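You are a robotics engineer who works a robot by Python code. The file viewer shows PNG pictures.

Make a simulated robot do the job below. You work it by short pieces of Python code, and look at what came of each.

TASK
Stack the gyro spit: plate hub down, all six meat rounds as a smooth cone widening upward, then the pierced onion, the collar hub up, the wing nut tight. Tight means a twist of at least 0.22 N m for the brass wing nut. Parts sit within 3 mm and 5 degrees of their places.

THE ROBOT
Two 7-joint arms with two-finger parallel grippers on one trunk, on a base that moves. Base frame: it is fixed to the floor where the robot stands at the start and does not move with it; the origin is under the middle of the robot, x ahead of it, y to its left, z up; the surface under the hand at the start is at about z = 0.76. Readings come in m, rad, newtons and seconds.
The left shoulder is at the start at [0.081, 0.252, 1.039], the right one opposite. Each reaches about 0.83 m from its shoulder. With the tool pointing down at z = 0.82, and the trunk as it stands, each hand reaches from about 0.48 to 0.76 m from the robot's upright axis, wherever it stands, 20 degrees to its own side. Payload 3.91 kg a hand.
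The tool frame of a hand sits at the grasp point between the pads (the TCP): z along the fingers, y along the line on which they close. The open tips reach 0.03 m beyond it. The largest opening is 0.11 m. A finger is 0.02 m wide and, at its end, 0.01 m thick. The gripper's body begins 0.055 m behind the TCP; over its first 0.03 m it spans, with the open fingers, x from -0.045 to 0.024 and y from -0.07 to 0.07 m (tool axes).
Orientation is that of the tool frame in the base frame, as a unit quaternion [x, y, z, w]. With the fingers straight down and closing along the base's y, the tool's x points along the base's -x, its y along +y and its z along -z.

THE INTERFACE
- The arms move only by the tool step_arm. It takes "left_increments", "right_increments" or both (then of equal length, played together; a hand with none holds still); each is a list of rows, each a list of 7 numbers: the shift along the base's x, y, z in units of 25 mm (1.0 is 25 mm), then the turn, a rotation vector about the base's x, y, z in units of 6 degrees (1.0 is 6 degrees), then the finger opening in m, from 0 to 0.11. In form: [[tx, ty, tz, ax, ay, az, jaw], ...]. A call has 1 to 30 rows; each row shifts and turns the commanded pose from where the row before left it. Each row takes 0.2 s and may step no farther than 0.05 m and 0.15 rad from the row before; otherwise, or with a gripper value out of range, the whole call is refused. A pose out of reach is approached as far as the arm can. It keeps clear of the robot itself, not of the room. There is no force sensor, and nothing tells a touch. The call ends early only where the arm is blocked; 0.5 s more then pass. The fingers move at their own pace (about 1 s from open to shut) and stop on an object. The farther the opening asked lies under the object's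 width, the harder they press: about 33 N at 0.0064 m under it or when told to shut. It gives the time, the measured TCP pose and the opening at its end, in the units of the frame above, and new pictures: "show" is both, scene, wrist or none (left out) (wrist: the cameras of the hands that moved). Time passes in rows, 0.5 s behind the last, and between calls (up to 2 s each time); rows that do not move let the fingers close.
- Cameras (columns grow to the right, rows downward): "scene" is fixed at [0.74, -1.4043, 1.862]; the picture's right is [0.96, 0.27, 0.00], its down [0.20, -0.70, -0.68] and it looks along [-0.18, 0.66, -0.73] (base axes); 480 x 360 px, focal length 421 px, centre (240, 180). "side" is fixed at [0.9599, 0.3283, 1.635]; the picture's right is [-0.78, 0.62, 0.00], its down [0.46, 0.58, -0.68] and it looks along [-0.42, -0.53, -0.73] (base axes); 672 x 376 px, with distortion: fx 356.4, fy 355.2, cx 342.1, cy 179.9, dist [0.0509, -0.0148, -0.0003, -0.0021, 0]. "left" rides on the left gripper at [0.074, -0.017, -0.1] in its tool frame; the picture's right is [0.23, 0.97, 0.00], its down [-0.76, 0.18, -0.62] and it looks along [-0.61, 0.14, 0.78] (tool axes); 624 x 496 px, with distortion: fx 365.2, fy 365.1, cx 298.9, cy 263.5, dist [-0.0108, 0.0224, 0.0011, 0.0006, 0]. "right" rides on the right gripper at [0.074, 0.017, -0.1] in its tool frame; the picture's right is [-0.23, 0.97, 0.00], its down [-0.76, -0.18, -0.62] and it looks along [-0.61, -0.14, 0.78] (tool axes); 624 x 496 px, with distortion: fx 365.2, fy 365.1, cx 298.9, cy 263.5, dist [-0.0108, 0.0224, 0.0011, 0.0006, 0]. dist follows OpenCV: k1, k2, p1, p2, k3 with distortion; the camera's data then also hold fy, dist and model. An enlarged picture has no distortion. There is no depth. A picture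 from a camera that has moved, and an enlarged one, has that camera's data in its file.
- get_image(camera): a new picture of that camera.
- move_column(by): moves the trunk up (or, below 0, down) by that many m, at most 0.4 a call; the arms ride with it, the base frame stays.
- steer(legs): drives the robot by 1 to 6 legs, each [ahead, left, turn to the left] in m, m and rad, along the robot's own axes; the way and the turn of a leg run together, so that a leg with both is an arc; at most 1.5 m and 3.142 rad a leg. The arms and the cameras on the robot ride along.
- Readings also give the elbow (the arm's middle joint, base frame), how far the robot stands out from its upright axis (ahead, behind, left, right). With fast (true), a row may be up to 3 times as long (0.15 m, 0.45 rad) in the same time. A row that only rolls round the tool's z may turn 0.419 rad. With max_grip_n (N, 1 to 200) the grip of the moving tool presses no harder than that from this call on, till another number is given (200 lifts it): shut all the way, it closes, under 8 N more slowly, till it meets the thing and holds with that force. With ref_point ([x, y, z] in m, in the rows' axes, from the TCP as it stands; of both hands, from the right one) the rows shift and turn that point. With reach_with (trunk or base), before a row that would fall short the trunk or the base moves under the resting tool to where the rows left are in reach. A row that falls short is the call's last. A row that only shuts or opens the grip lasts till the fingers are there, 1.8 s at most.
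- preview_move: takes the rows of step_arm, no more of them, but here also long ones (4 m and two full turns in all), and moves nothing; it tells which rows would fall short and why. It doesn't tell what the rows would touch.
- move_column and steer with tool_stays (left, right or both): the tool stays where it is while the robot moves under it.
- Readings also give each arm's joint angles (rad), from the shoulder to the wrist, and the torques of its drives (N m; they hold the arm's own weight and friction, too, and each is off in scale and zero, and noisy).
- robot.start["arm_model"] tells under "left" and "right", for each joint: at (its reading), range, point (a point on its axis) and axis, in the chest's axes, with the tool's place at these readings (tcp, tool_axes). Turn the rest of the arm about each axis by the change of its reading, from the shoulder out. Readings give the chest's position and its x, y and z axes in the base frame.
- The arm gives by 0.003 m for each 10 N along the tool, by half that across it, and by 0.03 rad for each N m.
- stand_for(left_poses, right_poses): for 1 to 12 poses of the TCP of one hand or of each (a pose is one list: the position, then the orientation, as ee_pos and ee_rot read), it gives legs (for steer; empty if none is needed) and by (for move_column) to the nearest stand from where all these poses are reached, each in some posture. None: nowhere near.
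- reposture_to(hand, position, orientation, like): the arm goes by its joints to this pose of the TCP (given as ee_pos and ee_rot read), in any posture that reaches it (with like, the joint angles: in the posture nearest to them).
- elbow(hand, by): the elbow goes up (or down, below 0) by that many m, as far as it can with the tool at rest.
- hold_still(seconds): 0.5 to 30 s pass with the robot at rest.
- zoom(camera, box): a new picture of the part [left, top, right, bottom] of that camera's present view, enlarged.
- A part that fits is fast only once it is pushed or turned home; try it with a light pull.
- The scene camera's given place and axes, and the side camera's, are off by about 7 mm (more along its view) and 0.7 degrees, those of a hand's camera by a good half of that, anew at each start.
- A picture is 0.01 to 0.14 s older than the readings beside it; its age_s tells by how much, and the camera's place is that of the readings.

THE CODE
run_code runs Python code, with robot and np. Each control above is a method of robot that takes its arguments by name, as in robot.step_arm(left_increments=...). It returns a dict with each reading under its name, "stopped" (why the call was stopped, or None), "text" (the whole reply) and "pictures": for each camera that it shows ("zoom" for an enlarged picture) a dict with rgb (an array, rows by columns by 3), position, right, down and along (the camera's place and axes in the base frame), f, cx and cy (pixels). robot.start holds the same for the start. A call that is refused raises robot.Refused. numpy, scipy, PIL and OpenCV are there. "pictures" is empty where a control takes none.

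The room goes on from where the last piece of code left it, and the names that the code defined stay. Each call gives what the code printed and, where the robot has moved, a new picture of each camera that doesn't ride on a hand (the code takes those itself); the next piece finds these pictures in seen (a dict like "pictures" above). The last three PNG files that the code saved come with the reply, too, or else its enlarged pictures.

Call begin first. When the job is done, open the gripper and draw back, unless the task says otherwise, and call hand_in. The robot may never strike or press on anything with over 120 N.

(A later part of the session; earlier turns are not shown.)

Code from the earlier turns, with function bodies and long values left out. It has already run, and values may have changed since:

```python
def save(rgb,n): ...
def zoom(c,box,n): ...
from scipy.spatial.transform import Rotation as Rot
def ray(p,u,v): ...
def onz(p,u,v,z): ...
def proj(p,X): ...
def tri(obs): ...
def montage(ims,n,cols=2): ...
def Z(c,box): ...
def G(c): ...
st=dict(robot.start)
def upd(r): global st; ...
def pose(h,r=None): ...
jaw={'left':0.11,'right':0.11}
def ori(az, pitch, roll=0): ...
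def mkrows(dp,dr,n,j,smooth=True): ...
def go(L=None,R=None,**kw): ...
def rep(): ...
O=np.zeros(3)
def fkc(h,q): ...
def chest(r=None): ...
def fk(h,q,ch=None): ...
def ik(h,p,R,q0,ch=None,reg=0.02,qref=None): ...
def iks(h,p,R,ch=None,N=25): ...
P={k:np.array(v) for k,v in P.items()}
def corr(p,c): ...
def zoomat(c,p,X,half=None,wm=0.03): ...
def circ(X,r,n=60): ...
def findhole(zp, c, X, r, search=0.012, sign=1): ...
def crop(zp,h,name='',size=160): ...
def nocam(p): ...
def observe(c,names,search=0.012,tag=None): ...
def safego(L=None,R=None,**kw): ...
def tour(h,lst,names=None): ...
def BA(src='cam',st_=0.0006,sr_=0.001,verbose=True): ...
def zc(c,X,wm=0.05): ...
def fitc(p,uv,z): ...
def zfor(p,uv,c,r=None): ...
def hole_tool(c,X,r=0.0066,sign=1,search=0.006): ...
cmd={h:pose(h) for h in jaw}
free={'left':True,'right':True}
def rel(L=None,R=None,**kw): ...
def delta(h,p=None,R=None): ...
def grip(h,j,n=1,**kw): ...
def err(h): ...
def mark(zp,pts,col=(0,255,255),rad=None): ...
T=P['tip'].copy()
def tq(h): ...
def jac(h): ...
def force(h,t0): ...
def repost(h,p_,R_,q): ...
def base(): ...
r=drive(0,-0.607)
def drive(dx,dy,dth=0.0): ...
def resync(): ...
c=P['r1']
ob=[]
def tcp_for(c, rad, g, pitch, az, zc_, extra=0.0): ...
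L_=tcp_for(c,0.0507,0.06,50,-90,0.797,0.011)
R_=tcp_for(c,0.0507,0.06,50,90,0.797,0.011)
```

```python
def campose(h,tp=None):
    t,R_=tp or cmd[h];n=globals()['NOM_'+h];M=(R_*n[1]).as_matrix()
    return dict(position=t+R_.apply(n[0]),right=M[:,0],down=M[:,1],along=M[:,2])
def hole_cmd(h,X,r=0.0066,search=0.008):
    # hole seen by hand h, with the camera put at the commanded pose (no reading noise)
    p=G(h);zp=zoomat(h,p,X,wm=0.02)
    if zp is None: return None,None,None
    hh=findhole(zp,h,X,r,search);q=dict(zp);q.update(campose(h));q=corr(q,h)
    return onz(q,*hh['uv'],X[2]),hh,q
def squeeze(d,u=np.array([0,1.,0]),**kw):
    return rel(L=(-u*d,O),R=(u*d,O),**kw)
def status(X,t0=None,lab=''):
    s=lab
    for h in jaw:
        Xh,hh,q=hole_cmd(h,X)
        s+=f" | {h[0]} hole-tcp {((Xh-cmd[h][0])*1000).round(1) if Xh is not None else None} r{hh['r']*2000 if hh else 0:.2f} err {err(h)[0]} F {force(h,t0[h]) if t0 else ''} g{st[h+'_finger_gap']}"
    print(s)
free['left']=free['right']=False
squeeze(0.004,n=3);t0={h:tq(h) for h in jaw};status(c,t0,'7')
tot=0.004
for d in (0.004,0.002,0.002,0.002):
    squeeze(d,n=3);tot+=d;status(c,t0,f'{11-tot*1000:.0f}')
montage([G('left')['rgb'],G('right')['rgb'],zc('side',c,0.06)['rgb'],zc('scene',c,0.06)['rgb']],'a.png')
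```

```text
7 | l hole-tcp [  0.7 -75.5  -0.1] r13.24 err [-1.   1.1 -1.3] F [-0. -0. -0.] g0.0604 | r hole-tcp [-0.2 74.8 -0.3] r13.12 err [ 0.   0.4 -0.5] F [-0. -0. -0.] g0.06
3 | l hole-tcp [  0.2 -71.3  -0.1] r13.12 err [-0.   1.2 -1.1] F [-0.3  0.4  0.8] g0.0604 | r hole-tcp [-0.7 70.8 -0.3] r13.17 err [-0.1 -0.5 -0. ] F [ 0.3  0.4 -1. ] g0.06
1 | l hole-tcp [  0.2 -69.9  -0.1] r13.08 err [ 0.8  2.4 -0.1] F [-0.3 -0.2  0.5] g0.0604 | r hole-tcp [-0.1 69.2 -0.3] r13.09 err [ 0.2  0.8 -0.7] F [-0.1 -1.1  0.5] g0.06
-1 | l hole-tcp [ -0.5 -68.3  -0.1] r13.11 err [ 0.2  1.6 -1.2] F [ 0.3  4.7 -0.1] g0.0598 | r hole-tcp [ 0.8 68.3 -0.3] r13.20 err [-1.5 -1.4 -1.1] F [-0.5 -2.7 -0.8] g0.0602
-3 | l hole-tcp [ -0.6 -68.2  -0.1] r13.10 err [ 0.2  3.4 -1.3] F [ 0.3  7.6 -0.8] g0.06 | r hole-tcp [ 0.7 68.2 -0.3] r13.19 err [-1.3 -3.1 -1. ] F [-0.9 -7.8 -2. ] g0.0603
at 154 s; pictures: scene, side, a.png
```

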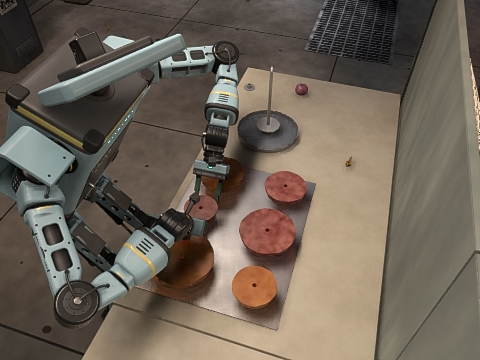

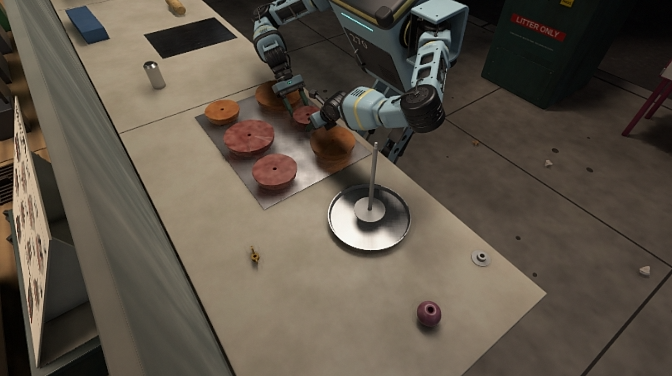

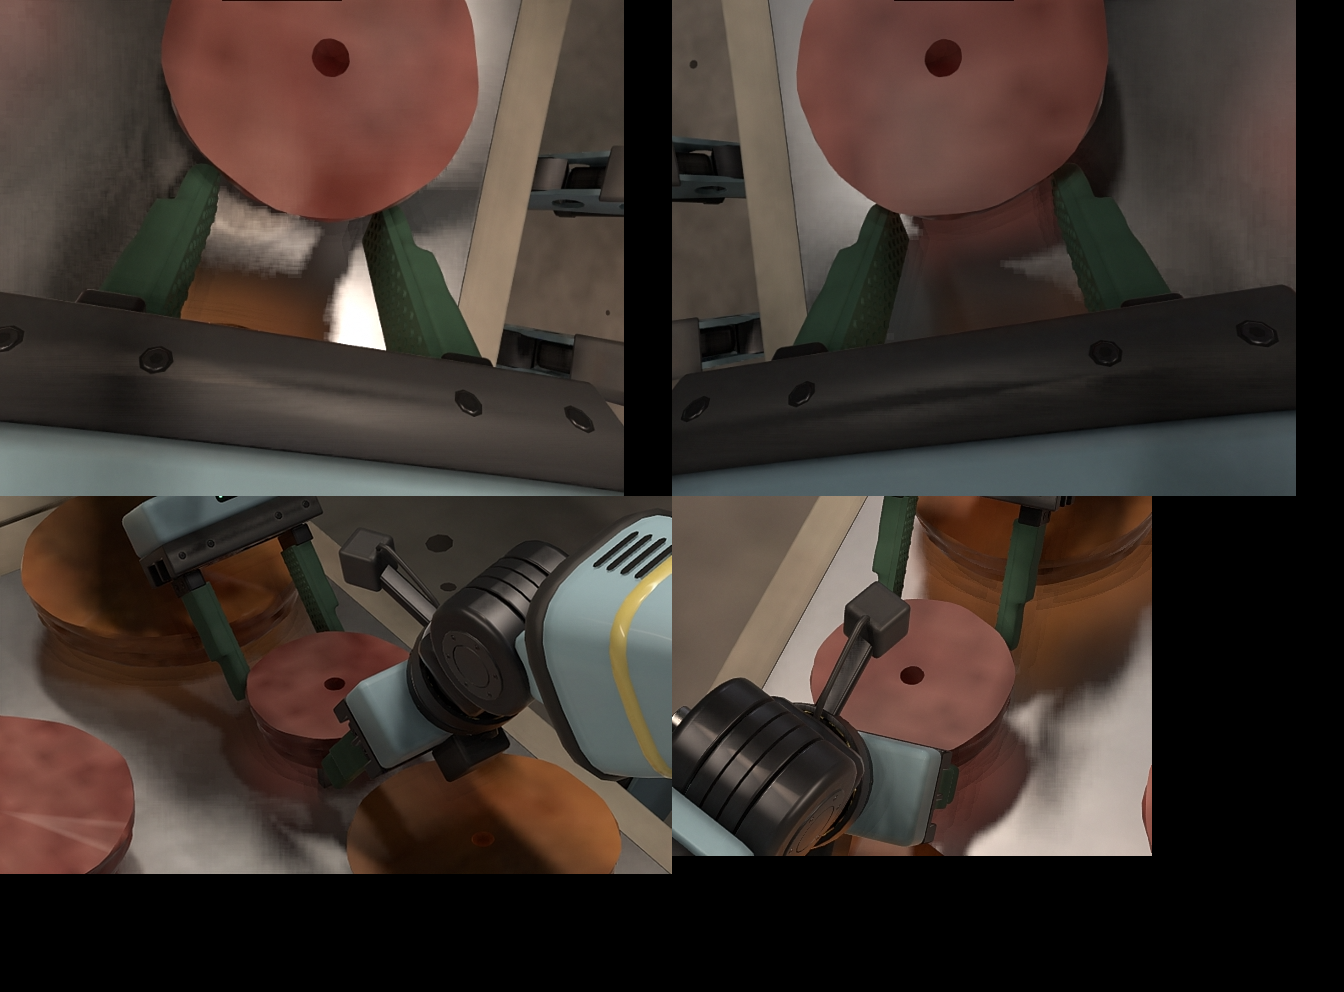

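```python
squeeze(0.0025,n=3);status(c,t0,'-5.5')
def both(d,**kw): return rel(L=(np.array(d,float),O),R=(np.array(d,float),O),**kw)
cc=c.copy()
for dz in (0.004,0.008):
    both([0,0,dz],v=0.002);cc=cc+[0,0,dz];status(cc,t0,f'up')
ob=[]
for k in('side','scene'):
    zp,hh=hole_tool(k,cc);q=corr(zp,k);ob.append((q,*hh['uv']));print(k,hh['inl'])
print(tri(ob),cc)
montage([G('left')['rgb'],G('right')['rgb'],zc('side',c,0.06)['rgb'],zc('scene',c,0.06)['rgb']],'a.png')
```

```text
-5.5 | l hole-tcp [ -0.6 -68.1  -0.1] r13.10 err [ 0.4  5.6 -1.4] F [-1.2 20.7  2.1] g0.0605 | r hole-tcp [ 0.7 68.1 -0.3] r13.21 err [ 0.3 -4.9 -0.8] F [ -2.4 -14.1   0.1] g0.0607
up | l hole-tcp [ -0.6 -68.   -0.1] r13.01 err [ 0.7  5.2 -2.4] F [-0.3 16.1 -3.1] g0.0604 | r hole-tcp [ 0.6 67.9 -0.3] r13.00 err [-0.1 -3.9 -1.4] F [ -1.5 -12.5  -2.3] g0.0608
up | l hole-tcp [ -0.6 -67.9  -0.1] r13.06 err [ 0.6  3.8 -1.2] F [-0.7 19.7 -1.9] g0.0604 | r hole-tcp [ 0.5 68.  -0.3] r12.99 err [-1.1 -4.6 -1.2] F [ -2.  -13.3  -2.6] g0.0608
side 0.9333333333333333
scene 0.9333333333333333
(array([ 0.3892, -0.609 ,  0.8242]), [np.float64(4.2218021223742505e-05), np.float64(4.22180212236789e-05)]) [ 0.3884 -0.609   0.8252]
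at 158 s; pictures: scene, side, a.png
```

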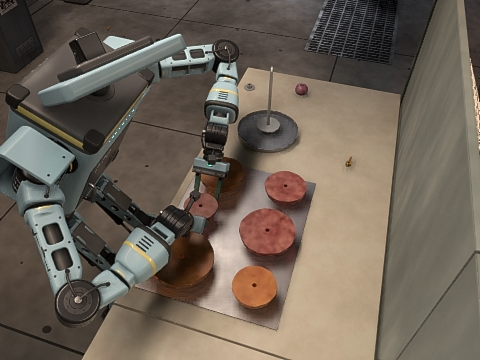

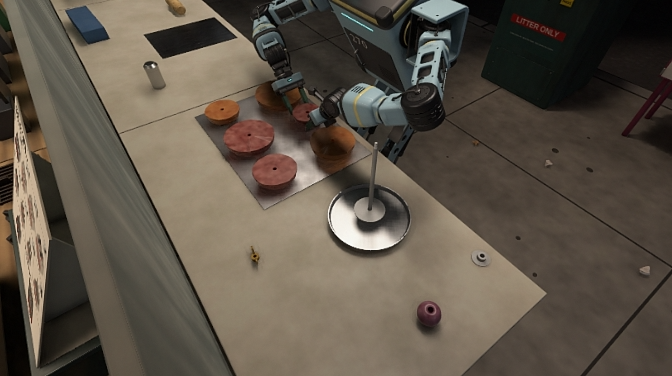

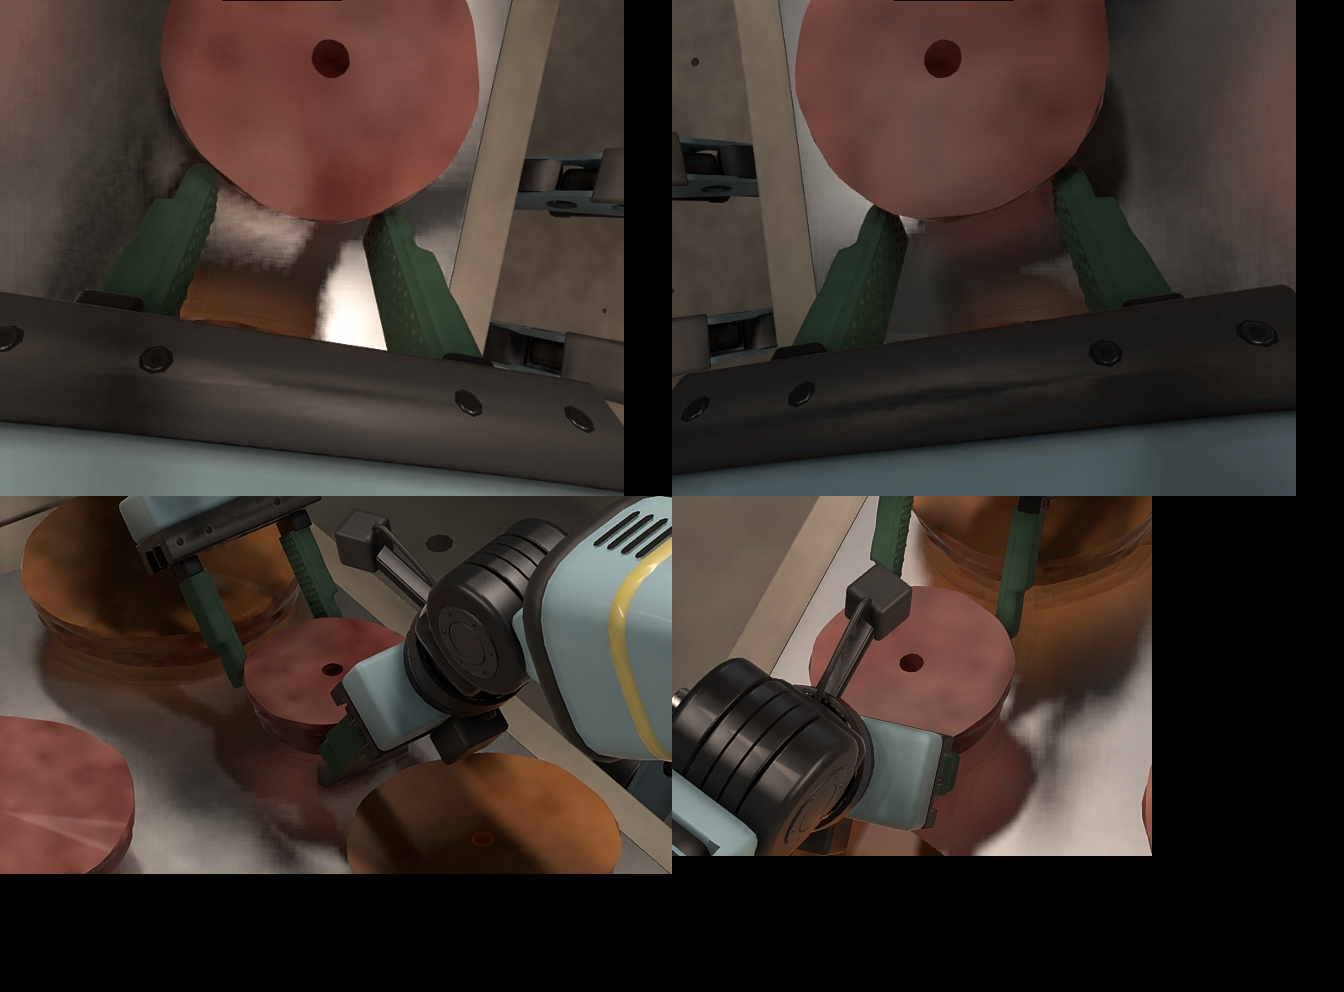

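```python
both([0,0,-0.007],v=0.002);cc=cc+[0,0,-0.007];status(cc,t0,'low')
r=drive(0,0.006);cc[:2]=((cmd['left'][0]+cmd['right'][0])/2)[:2];status(cc,t0,'steer')
upd(robot.hold_still(seconds=5));status(cc,t0,'wait')
both([0,0,0.003],v=0.002);cc=cc+[0,0,0.003];status(cc,t0,'up')
print(both([0.0,0,0.30],preview=True)['text'])
```

```text
low | l hole-tcp [ -0.7 -68.   -0.1] r13.11 err [ 1.2  5.  -1.2] F [-1.  17.4 -2. ] g0.0605 | r hole-tcp [ 0.7 67.8 -0.3] r13.01 err [ 0.6 -5.2  0.1] F [ -1.8 -12.8  -1. ] g0.0611
base [-0.006  -0.5942 -0.015 ] (array([ 0.2,  4.2, -2.1]), array([0.9 , 0.07, 0.21])) (array([-0.2, -4.2, -2.7]), array([-0.75,  0.22, -0.21]))
steer | l hole-tcp [ -0.3 -68.   -0.1] r12.93 err [ 0.2  4.2 -2.1] F [-0.7 17.  -2.2] g0.0605 | r hole-tcp [ 0.3 67.8 -0.3] r13.07 err [-0.2 -4.2 -2.7] F [ -1.4 -11.9  -1.7] g0.0611
wait | l hole-tcp [ -0.3 -67.9  -0.1] r12.92 err [ 0.2  3.8 -2. ] F [-1.  17.6 -1.2] g0.0605 | r hole-tcp [ 0.3 67.9 -0.3] r13.07 err [-0.4 -4.6 -2.9] F [ -1.5 -11.9  -1.9] g0.0611
up | l hole-tcp [ -0.3 -68.   -0.1] r12.91 err [-1.3  3.9 -3.2] F [-0.6 17.8 -1.8] g0.0605 | r hole-tcp [ 0.3 67.7 -0.3] r12.89 err [-1.2 -3.5 -2.1] F [ -2.4 -12.1  -2.5] g0.0611
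every row is in reach
at 166 s; pictures: scene, side, 445_zoom.png, 448_zoom.png, 450_zoom.png
```

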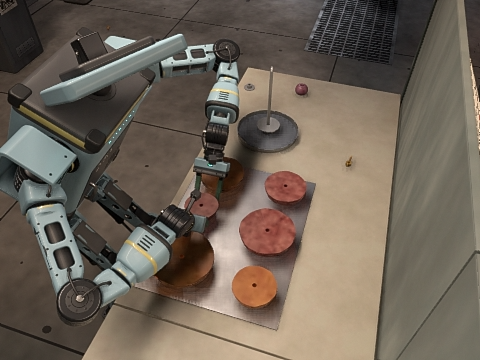

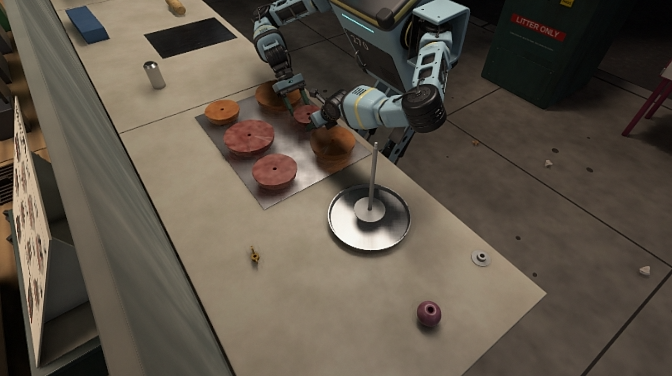

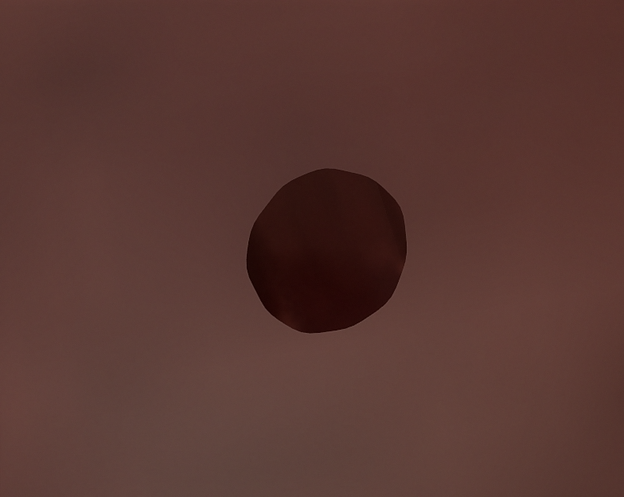

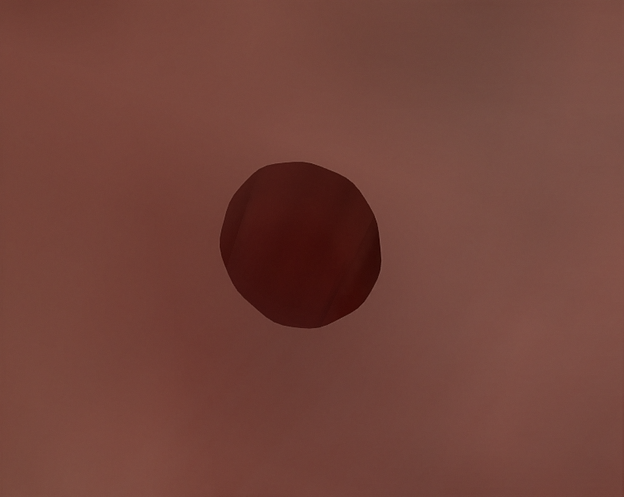

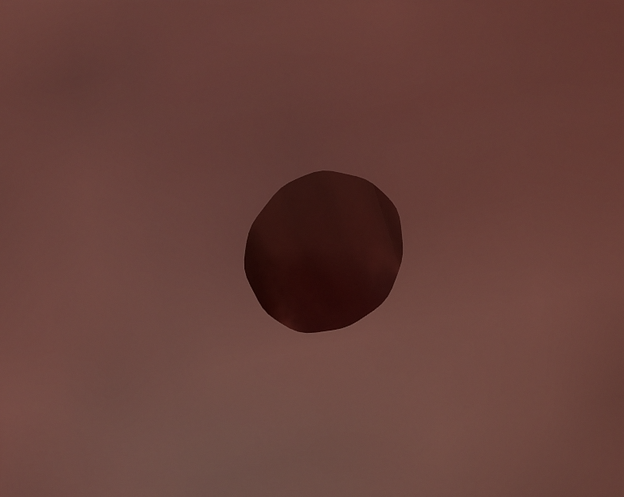

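```python
def held(dz=0.0):
    m=(cmd['left'][0]+cmd['right'][0])/2;return m+[0,0,dz]
def pics(X,w=0.07,n='a.png'):
    ims=[G('left')['rgb'],G('right')['rgb']]
    for k in('side','scene'):
        z_=zc(k,X,w)
        if z_: ims.append(z_['rgb'])
    montage(ims,n)
for dz in (0.05,0.10,0.152):
    both([0,0,dz],v=0.01);status(held(),None,'up')
rep();pics(held())
```

```text
up | l hole-tcp [ -0.3 -67.8   0.1] r12.90 err [-0.4  4.4 -2.5] F  g0.0605 | r hole-tcp [ 0.3 67.6 -0.1] r12.97 err [-2.2 -4.9 -2.2] F  g0.061
up | l hole-tcp [ -0.3 -67.8   0.1] r12.91 err [-0.6  4.8 -2.1] F  g0.0606 | r hole-tcp [ 0.3 67.5 -0.1] r12.90 err [-1.  -4.9 -1.2] F  g0.0613
up | l hole-tcp [ -0.3 -67.8   0.1] r13.04 err [ 0.1  3.5 -1.6] F  g0.0607 | r hole-tcp [ 0.3 67.5 -0.1] r13.01 err [-0.3 -3.6 -0.3] F  g0.0611
left [ 0.3895 -0.5371  1.1218] z [ 0.001 -0.633 -0.774] x [ 0.006 -0.774  0.633] gap 0.0607 q [2.508, 0.815, -1.541, 2.126, -0.983, 1.033, -0.237] tq [16.07, -4.82, 13.23, -3.32, 0.98, -3.69, 0.02] el [0.2996, -0.1249, 1.2159]
right [ 0.39   -0.6687  1.1232] z [-0.003  0.636 -0.772] x [-0.     0.772  0.636] gap 0.0611 q [2.039, 0.712, -0.983, 2.105, -1.199, 1.381, -0.119] tq [13.77, -4.63, 7.33, -1.4, -0.11, -2.75, 0.1] el [0.3276, -1.0482, 1.1151]
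t 175.0 base [-0.006, -0.5941, -0.015] chest [0.0474, -0.5957, 1.1199] [0.452, 0.3, 0.538, 0.527]
at 175 s; pictures: scene, side, a.png
```

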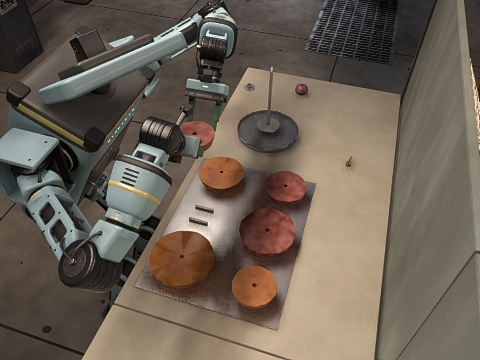

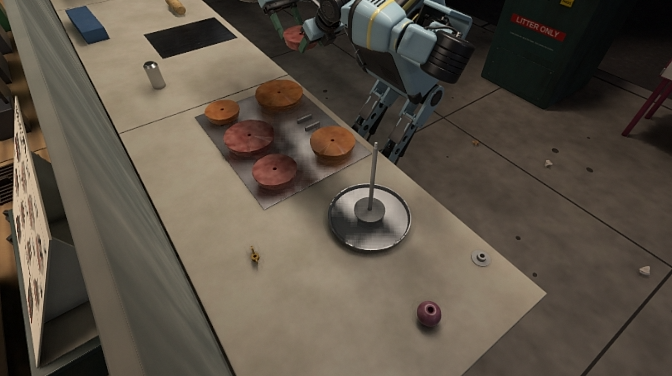

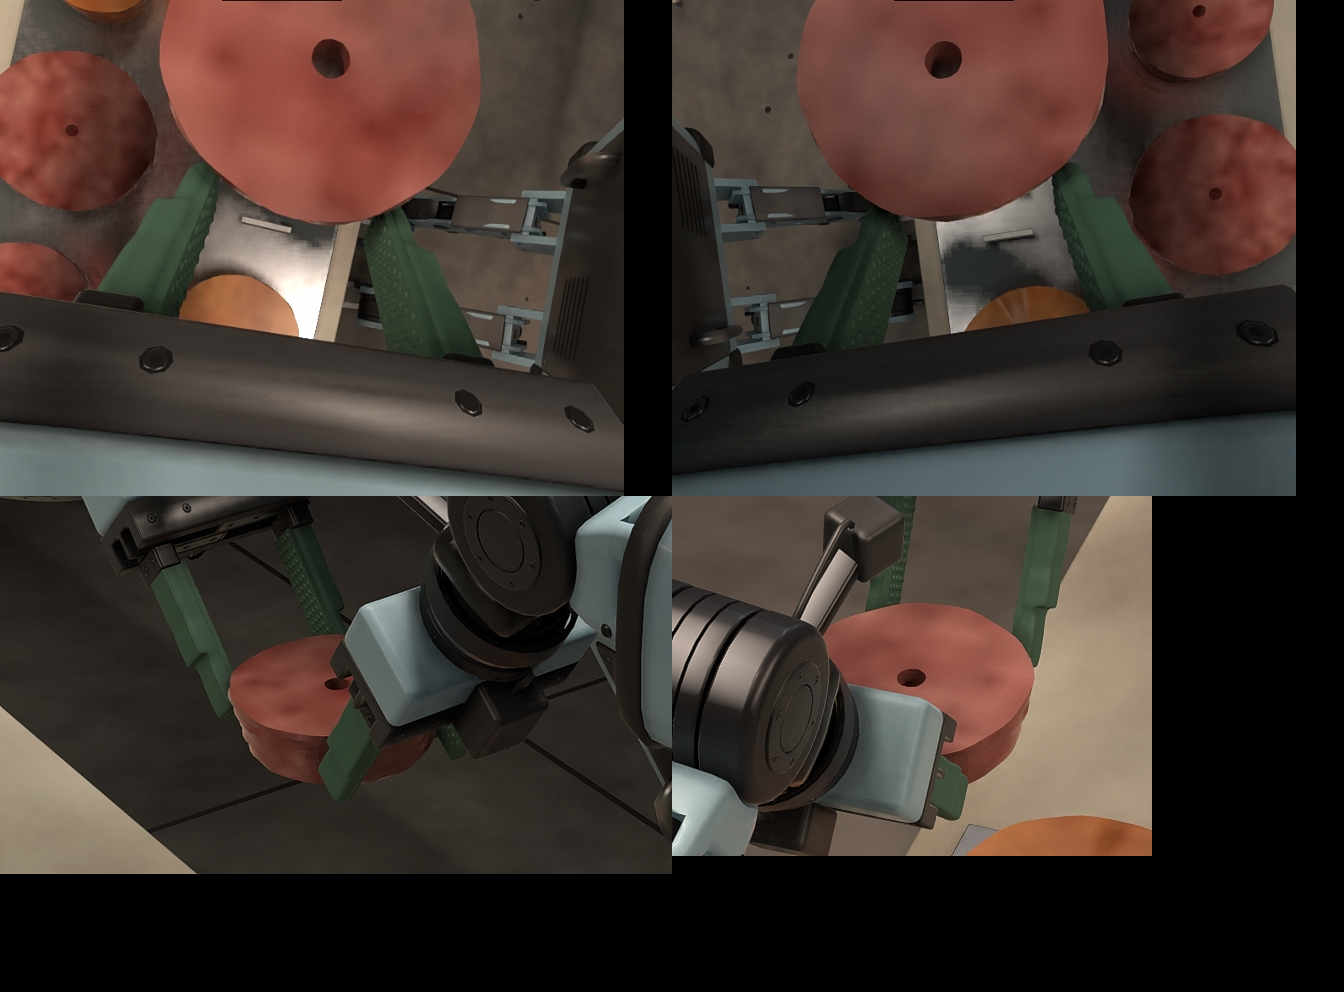

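```python
r=drive(0.004,T[1]-held()[1]-0.006,0.015);status(held(),None,'drove');print(held())
d=T-held();d[2]=0
print(both(d,preview=True)['text'])
both(d,v=0.01);status(held(),None,'over');rep()
def locate(X,cams_=('side','scene','left','right'),r=0.0066):
    ob={}
    for k in cams_:
        p=G(k);zp=zoomat(k,p,X,wm=0.018)
        if zp is None: continue
        hh=findhole(zp,k,X,r,0.006);q=corr(zp,k)
        print('  ',k,round(hh['inl'],2),round(hh['r']*2000,2),onz(q,*hh['uv'],X[2]))
        if hh['inl']>0.72 and hh['score']>0.08: ob[k]=(q,*hh['uv'])
    out={}
    for nm,ks in(('fixed',('side','scene')),('wrist',('left','right')),('all',tuple(ob))):
        if all(k in ob for k in ks) and len(ks)>1:
            X_,e=tri([ob[k] for k in ks]);out[nm]=X_;print('  ',nm,X_,'d to tip mm',((X_-T)*1000).round(1),np.round(np.array(e)*1000,1))
    return out
o=locate(held(-0.002));pics(held(-0.03))
```

```text
base [ 0.0054 -0.1287 -0.008 ] (array([ 1.2,  3.9, -1.3]), array([1.01, 0.08, 0.05])) (array([-1.2, -3.9,  0.3]), array([-0.5 ,  0.1 , -0.05]))
drove | l hole-tcp [  0.2 -67.8   0.1] r13.08 err [ 1.2  3.9 -1.3] F  g0.0607 | r hole-tcp [-0.2 67.5 -0.1] r13.06 err [-1.2 -3.9  0.3] F  g0.0611
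[ 0.3988 -0.1323  1.1234]
every row is in reach
over | l hole-tcp [  0.1 -67.9   0.1] r13.07 err [ 0.4  6.2 -2.8] F  g0.061 | r hole-tcp [-0.1 67.3 -0.1] r12.98 err [-0.8 -3.4 -0.2] F  g0.0611
left [ 0.5009 -0.0588  1.1206] z [ 0.007 -0.632 -0.775] x [ 0.012 -0.775  0.632] gap 0.061 q [2.402, 0.698, -1.536, 1.751, -0.962, 1.152, -0.499] tq [19.18, -5.78, 14.64, -1.68, 1.56, -3.34, -0.06] el [0.3394, 0.3122, 1.2009]
right [ 0.5015 -0.1929  1.1233] z [-0.009  0.636 -0.772] x [-0.007  0.771  0.636] gap 0.0611 q [2.032, 0.576, -1.023, 1.716, -1.246, 1.461, -0.386] tq [16.9, -5.72, 7.7, 1.37, 0.62, -2.63, 0.17] el [0.3645, -0.5413, 1.1154]
t 182.7 base [0.0054, -0.1285, -0.008] chest [0.0557, -0.1268, 1.1224] [0.556, 0.299, 0.509, 0.49]
   side 0.98 13.14 [ 0.5007 -0.1263  1.1214]
   scene 0.27 11.73 [ 0.4976 -0.1311  1.1214]
   left 1.0 13.29 [ 0.502  -0.1248  1.1214]
   right 1.0 13.2 [ 0.5028 -0.1242  1.1214]
   wrist [ 0.5025 -0.1245  1.1219] d to tip mm [ 1.1  2.8 56.3] [0.4 0.4]
   all [ 0.5024 -0.1246  1.1227] d to tip mm [ 1.   2.6 57. ] [0.5 0.6 0.6]
at 183 s; pictures: scene, side, a.png
```

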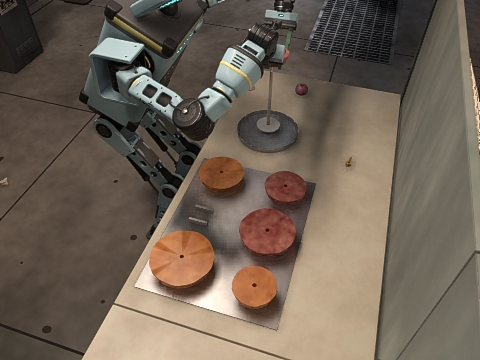

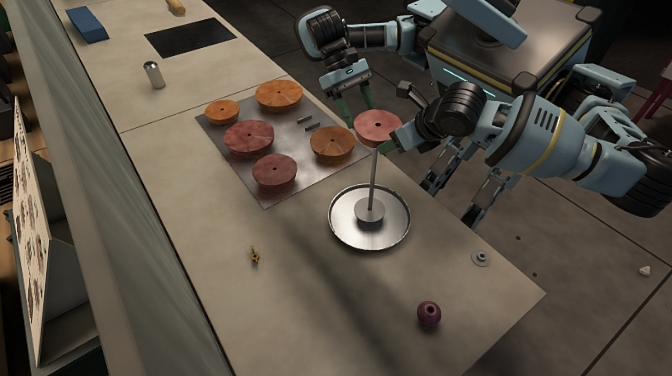

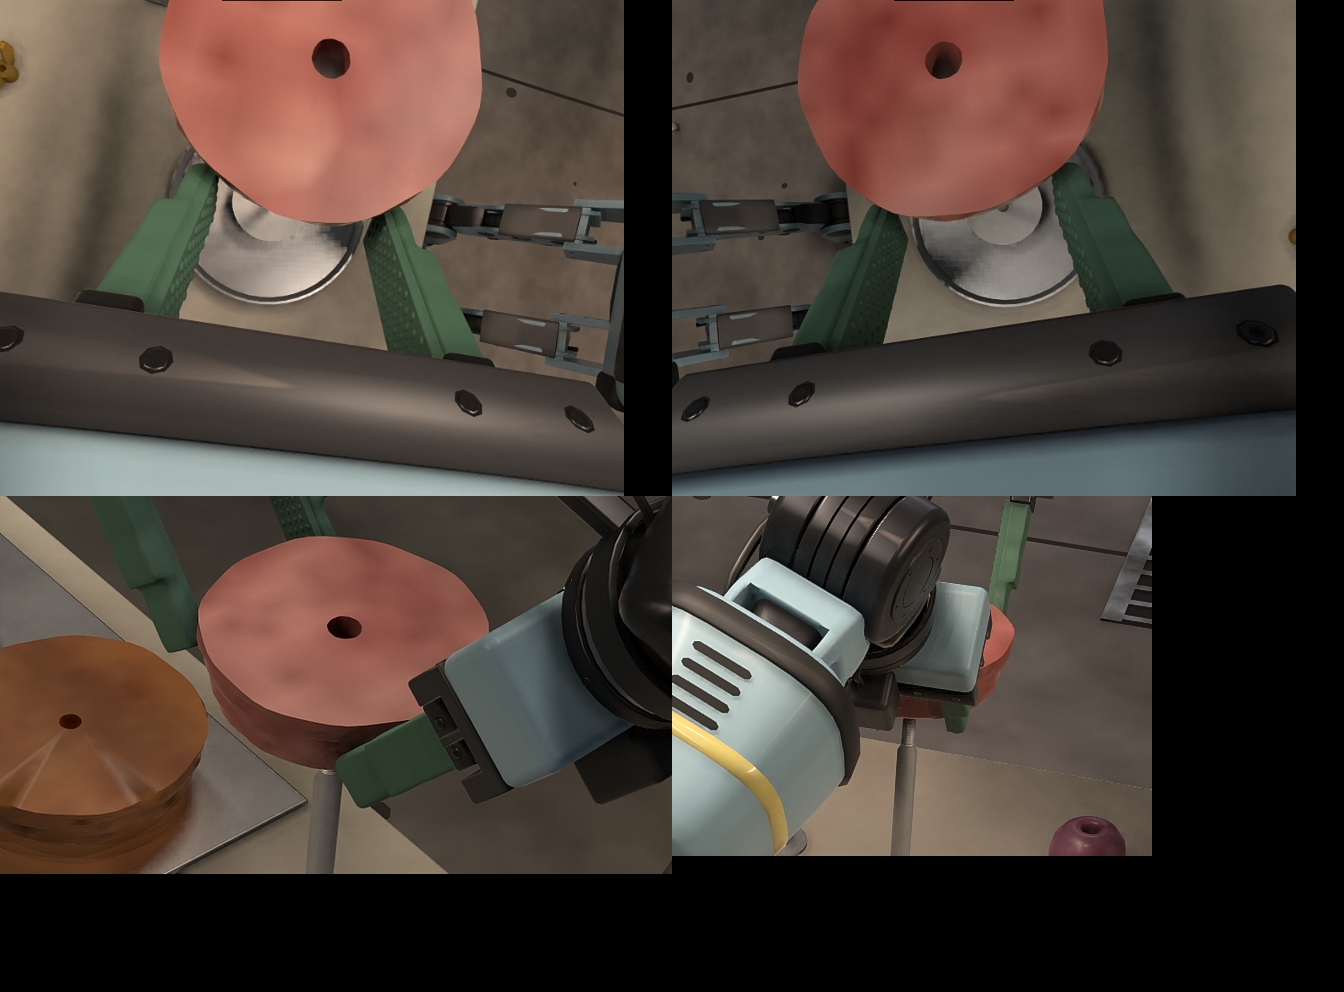

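```python
def mid(): return (pose('left')[0]+pose('right')[0])/2
def est(offm,use=('side','left','right'),verbose=True,r=0.0066):
    X0=mid()+offm;A=np.eye(3)/0.0006**2;b=A@X0;s=f'  tcp {((X0-T)*1000).round(1)}'
    for k in use:
        p=G(k);zp=zoomat(k,p,X0,wm=0.018)
        if zp is None: continue
        hh=findhole(zp,k,X0,r,0.005);q=corr(zp,k)
        if hh['inl']<0.75 or hh['score']<0.08: s+=f' {k} no';continue
        o,d=ray(q,*hh['uv']);M=(np.eye(3)-np.outer(d,d))/(0.0004 if k in('side','scene') else 0.0009)**2;A+=M;b+=M@o
        s+=f" {k} {((onz(q,*hh['uv'],X0[2])-T)*1000)[:2].round(1)}"
    X=np.linalg.solve(A,b)
    if verbose: print(s,'=>',((X-T)*1000).round(1),'dzLR',round((pose('left')[0][2]-pose('right')[0][2])*1000,1),'sep',round(np.linalg.norm(pose('left')[0]-pose('right')[0])*1000,1))
    return X
offm=np.array([0,0,0.0005])
both([-0.0004,-0.0018,-0.009],v=0.003);X=est(offm)
both([0,0,-0.009],v=0.003);X=est(offm)
```

```text
tcp [-0.1  0.3 47.3] side [-1.5 -1.8] left [ 0.5 -0.8] right [-0.6  0.7] => [-0.2 -0.3 48.2] dzLR -2.0 sep 133.9
  tcp [ 0.4 -1.7 38.8] side [-0.9 -1.7] left [ 1.9 -1. ] right [ 1.2 -1.5] => [ 0.3 -1.3 39.2] dzLR -2.3 sep 132.2
at 185 s; pictures: scene, side, 510_zoom.png, 512_zoom.png, 514_zoom.png
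```

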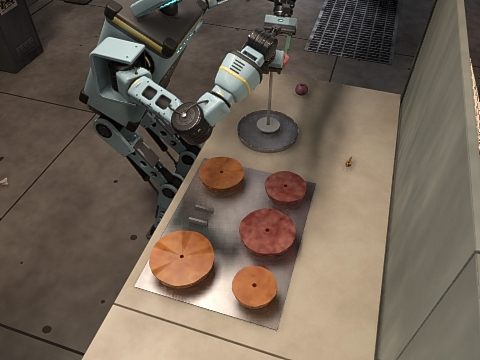

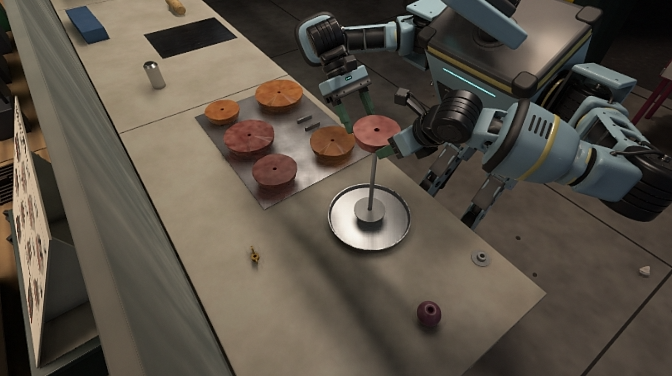

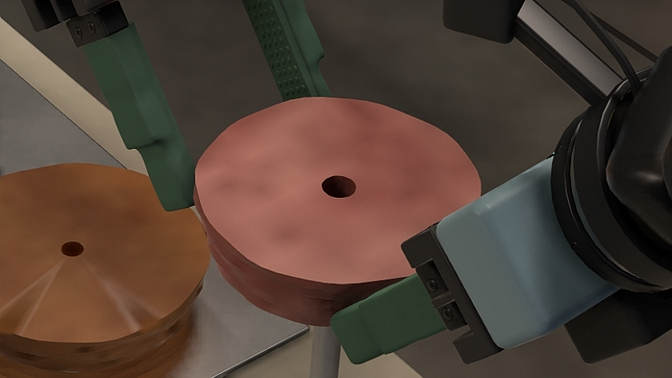

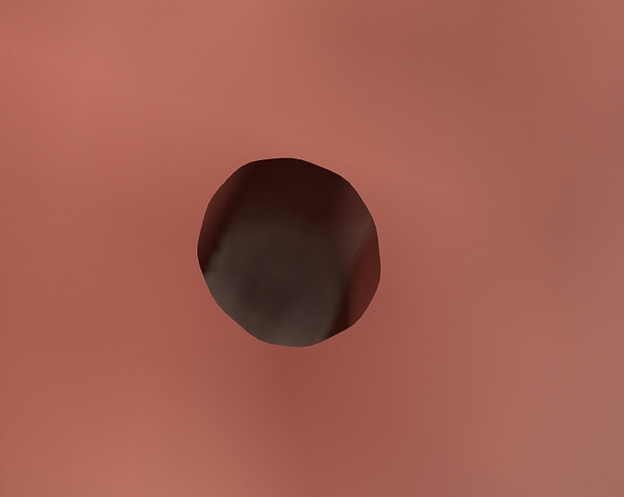

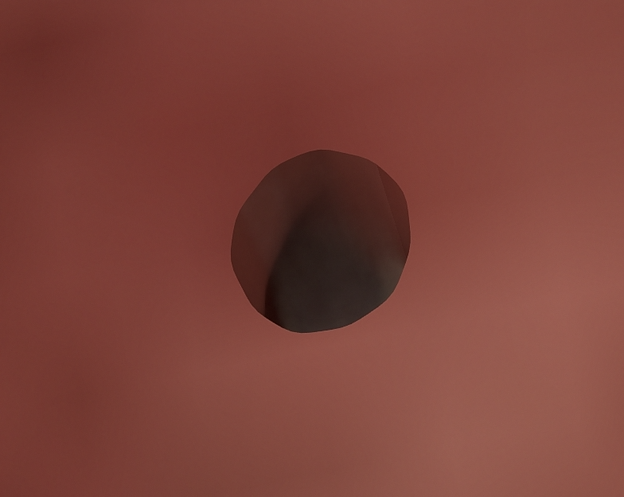

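```python
rel(L=([0,0.0008,-0.002+0.0008],O),R=([0,0.0008,-0.002-0.0008],O),n=2);X=est(offm)
def down(dz,v=0.003,xy=(0,0),e=True):
    t1={h:tq(h) for h in jaw};r=both([xy[0],xy[1],-dz],v=v)
    print('z',round(held()[2],4),'dF',force('left',t1['left'])+force('right',t1['right']),'err',err('left')[0],err('right')[0])
    return r
for dz in (0.005,0.005,0.008,0.006,0.006,0.006):
    r=down(dz);X=est(offm)
    if r['stopped'] or (mid()[2]-held()[2])>0.0015: print('halt');break
pics(held(),0.05)
```

```text
tcp [-1.2  0.4 37.2] side [-0.3 -0.6] left [-0.1 -0.4] right [ 1.1 -1. ] => [-0.3 -0.3 37.2] dzLR 1.9 sep 133.2
z 1.0984 dF [-0.1 -0.3  0. ] err [ 0.4  4.9 -1. ] [ 0.3 -3.4 -0.6]
  tcp [-0.1 -0.2 32.5] side [-0.3 -0.9] left [ 1.2 -0.9] right [ 0.2 -1.2] => [ 0.1 -0.6 32.7] dzLR 1.1 sep 132.8
z 1.0934 dF [ 0.2  0.5 -0.2] err [ 0.8  5.4 -3.1] [-0.5 -2.9 -0.4]
  tcp [-0.3  0.3 26.6] side [-0.8 -0.7] left [ 0.1 -0.8] right [ 0.4 -1. ] => [-0.2 -0.3 26.9] dzLR -1.2 sep 132.8
z 1.0854 dF [ 0.2 -1.9  0.5] err [ 0.9  5.8 -1.7] [-1.  -3.4 -0.7]
  tcp [-0.5  0.2 19.1] side [-0.4 -0. ] left [ 0.4 -0.9] right [1.6 1.8] => [ 0.1  0.4 19.6] dzLR 0.5 sep 133.7
z 1.0794 dF [-0.2  2.4  0.6] err [ 0.3  6.5 -1.4] [ 0.4 -1.6 -0.9]
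  tcp [-0.1  1.5 13.2] side [0.2 1. ] left [0.5 0.8] right [ 0.4 -0.3] => [ 0.1  0.9 13.1] dzLR 1.0 sep 132.6
z 1.0734 dF [ 0.6 -1.3 -2. ] err [ 0.7  5.5 -2. ] [-1.  -3.3 -0.7]
  tcp [-0.6  0.1  7. ] side [-0.4 -0.1] left [ 0.6 -0.2] right [0.8 0.9] => [-0.   0.2  7.2] dzLR 0.2 sep 133.3
z 1.0674 dF [-0.2  0.4  0.6] err [ 0.7  5.7 -2.4] [-0.  -3.  -1.3]
  tcp [-0.1  0.4  0.5] side [-0.2 -0.4] left [ 0.5 -0.8] right [2.  1.4] => [0.5 0.3 1. ] dzLR 0.4 sep 133.2
at 193 s; pictures: scene, side, a.png
```

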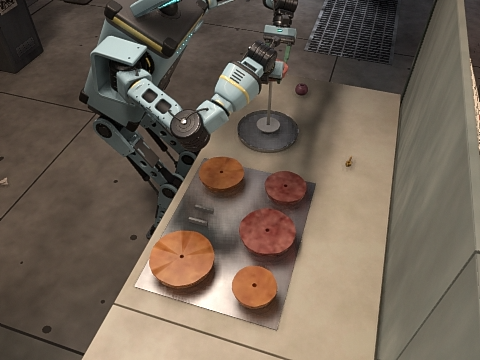

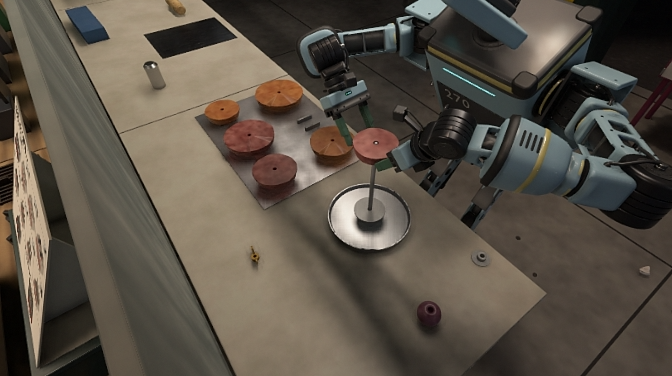

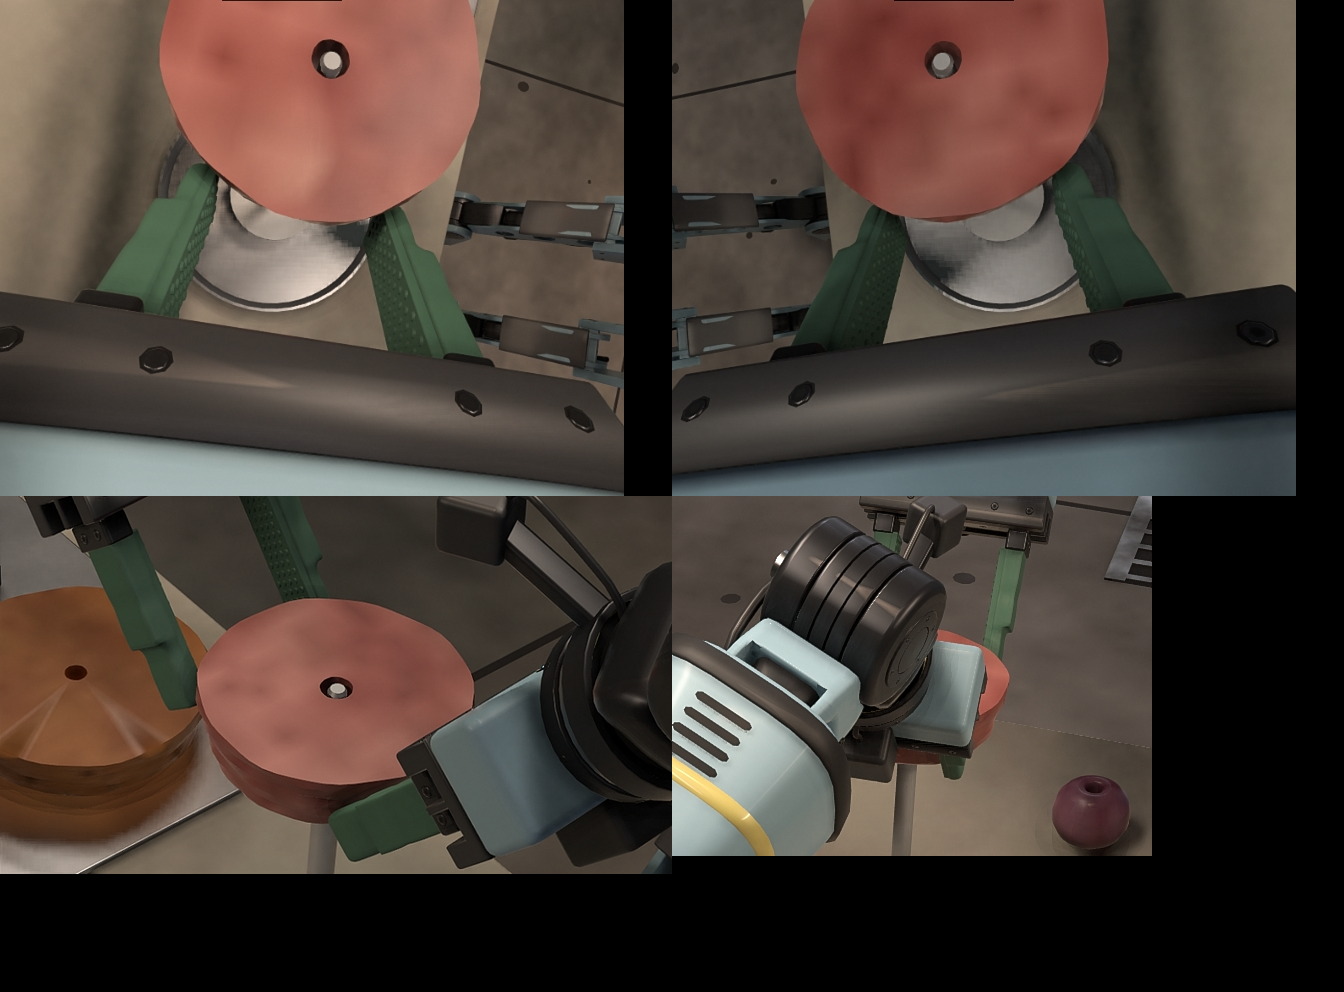

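```python
print(both([0,0,-0.23],preview=True)['text'])
for dz in (0.012,0.02,0.04,0.05,0.05,0.042):
    r=down(dz,v=0.006)
    if r['stopped'] or (mid()[2]-held()[2])>0.0015: print('halt');break
t1={h:tq(h) for h in jaw}
for dz in (0.005,0.004,0.002,0.002,0.002,0.002):
    r=down(dz,v=0.002);F=force('left',t1['left'])+force('right',t1['right']);print('   cum',F,mid())
    if r['stopped'] or F[2]>5: break
pics(held(-0.02),0.07)
```

```text
every row is in reach
z 1.0554 dF [-0.3 -0.5  0.5] err [ 0.9  6.4 -1.9] [-0.1 -2.2  0.2]
z 1.0354 dF [ 1.7 -1.5 -1.6] err [ 0.9  6.5 -2.4] [-2.2 -2.5 -1.1]
z 0.9954 dF [0.6 1.7 1. ] err [ 1.2  4.9 -2.5] [-1.1 -2.5 -1. ]
z 0.9454 dF [ 1.1 -1.3 -2.4] err [ 0.8  5.5 -1.8] [ 0.4 -2.3 -1.8]
z 0.8954 dF [ 2.1 -0.2  0.6] err [ 2.   5.4 -4.4] [-0.8 -3.  -1.9]
z 0.8534 dF [ 2.6 -1.6 -1.3] err [ 0.   5.2 -3.1] [-0.2 -3.  -3.4]
z 0.8484 dF [-0.9  1.4  1.1] err [ 0.4  5.1 -3.4] [ 0.1 -2.9 -1.6]
   cum [-0.9  1.4  1.1] [ 0.5012 -0.1271  0.8459]
z 0.8444 dF [ 0.4  0.1 -1.1] err [ 1.7  5.  -3.5] [ 0.4 -2.9 -2.3]
   cum [-0.4  1.5  0. ] [ 0.502  -0.1272  0.8416]
z 0.8424 dF [-0.2  0.1  1.1] err [ 1.1  6.1 -2.6] [-0.1 -2.6 -2.3]
   cum [-0.6  1.5  1.2] [ 0.5015 -0.1265  0.84  ]
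z 0.8404 dF [ 0.5 -0.1  0.3] err [ 1.   7.3 -2.2] [ 1.  -3.3 -1.8]
   cum [-0.1  1.5  1.5] [ 0.502  -0.1263  0.8384]
z 0.8384 dF [-0.1  0.3  7.4] err [ 1.2  7.2 -0.3] [ 0.9 -3.5  0.1]
   cum [-0.2  1.8  8.7] [ 0.502  -0.1264  0.8383]
at 210 s; pictures: scene, side, a.png
```

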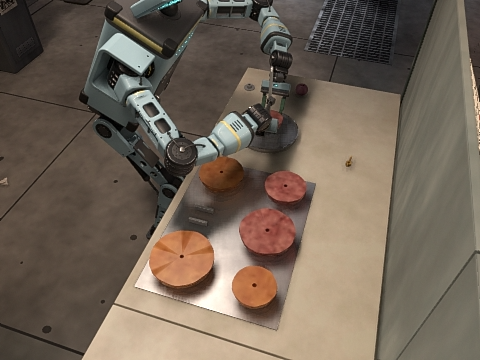

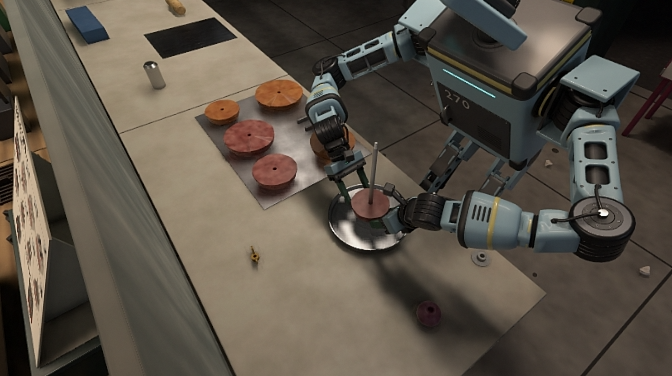

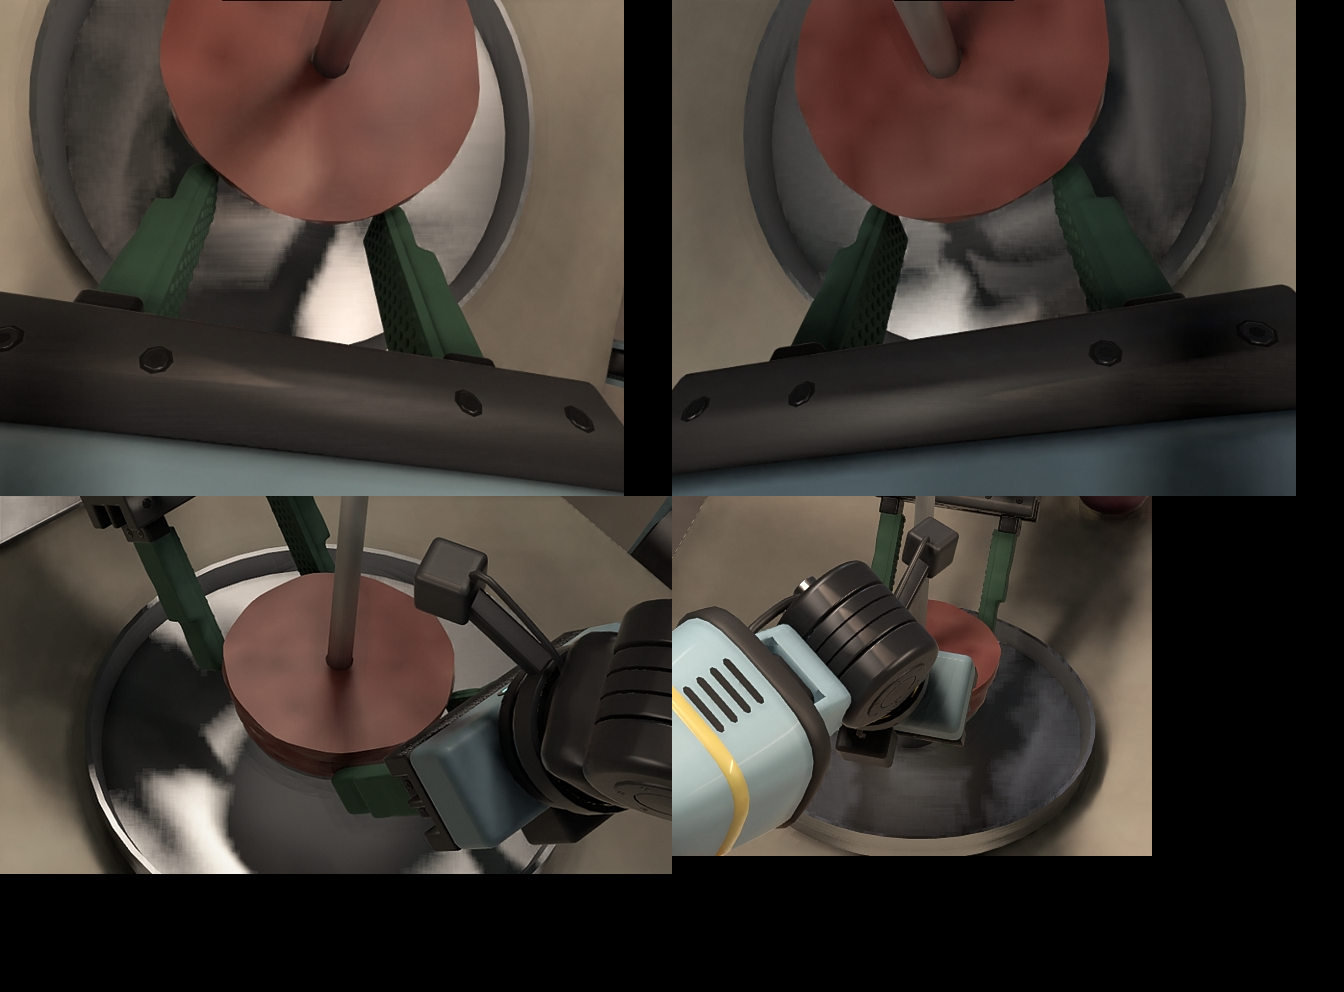

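```python
def release():
    squeeze(-0.007,n=4);squeeze(-0.025,v=0.006)
    for h in jaw: free[h]=True;cmd[h]=((cmd[h][0]+pose(h)[0])/2,cmd[h][1])
def park(pitch=50,sep=0.11):
    y=held()[1];z_=cmd['left'][0][2]
    both([0,0,max(0,1.15-z_)],v=0.025)
    return safego(L=([0.42,y+sep,1.15],ori(-90,pitch)),R=([0.42,y-sep,1.15],ori(90,pitch)))
def goto_y(y,x=0.0):
    b=base();d=Rot.from_euler('z',-b[2]).apply([x-b[0],y-b[1],0]);return drive(d[0],d[1],-b[2])
release();both([0,0,0.05],v=0.015)
Hs=np.array([T[0],T[1],0.8383])
montage([mark(zc(k,Hs,0.07),[circ(Hs,0.055)]) for k in('left','right','side','scene')],'b.png')
park();goto_y(-0.83,0.02);rep()
```

```text
base [ 0.0169 -0.8186 -0.005 ] (array([-0.1,  0.4, -1.1]), array([0.15, 0.01, 0.  ])) (array([ 0.1, -0.4, -1.8]), array([ 0.1 , -0.06, -0.  ]))
left [ 0.4342 -0.7103  1.1488] z [ 0.    -0.641 -0.768] x [ 0.    -0.768  0.641] gap 0.0595 q [2.482, 0.909, -1.477, 2.028, -0.892, 1.176, -0.398] tq [15.2, -0.73, 10.5, -3.2, 0.15, -0.66, 0.07] el [0.2984, -0.3267, 1.2063]
right [ 0.4345 -0.9308  1.1479] z [ 0.001  0.644 -0.765] x [-0.     0.765  0.644] gap 0.06 q [2.035, 0.78, -0.923, 2.018, -1.124, 1.456, -0.229] tq [13.38, -0.67, 6.82, -1.14, -0.01, -0.51, 0.05] el [0.3378, -1.289, 1.1218]
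t 225.3 base [0.0169, -0.8186, -0.005] chest [0.071, -0.8201, 1.1235] [0.472, 0.299, 0.564, 0.546]
at 225 s; pictures: scene, side, b.png
```

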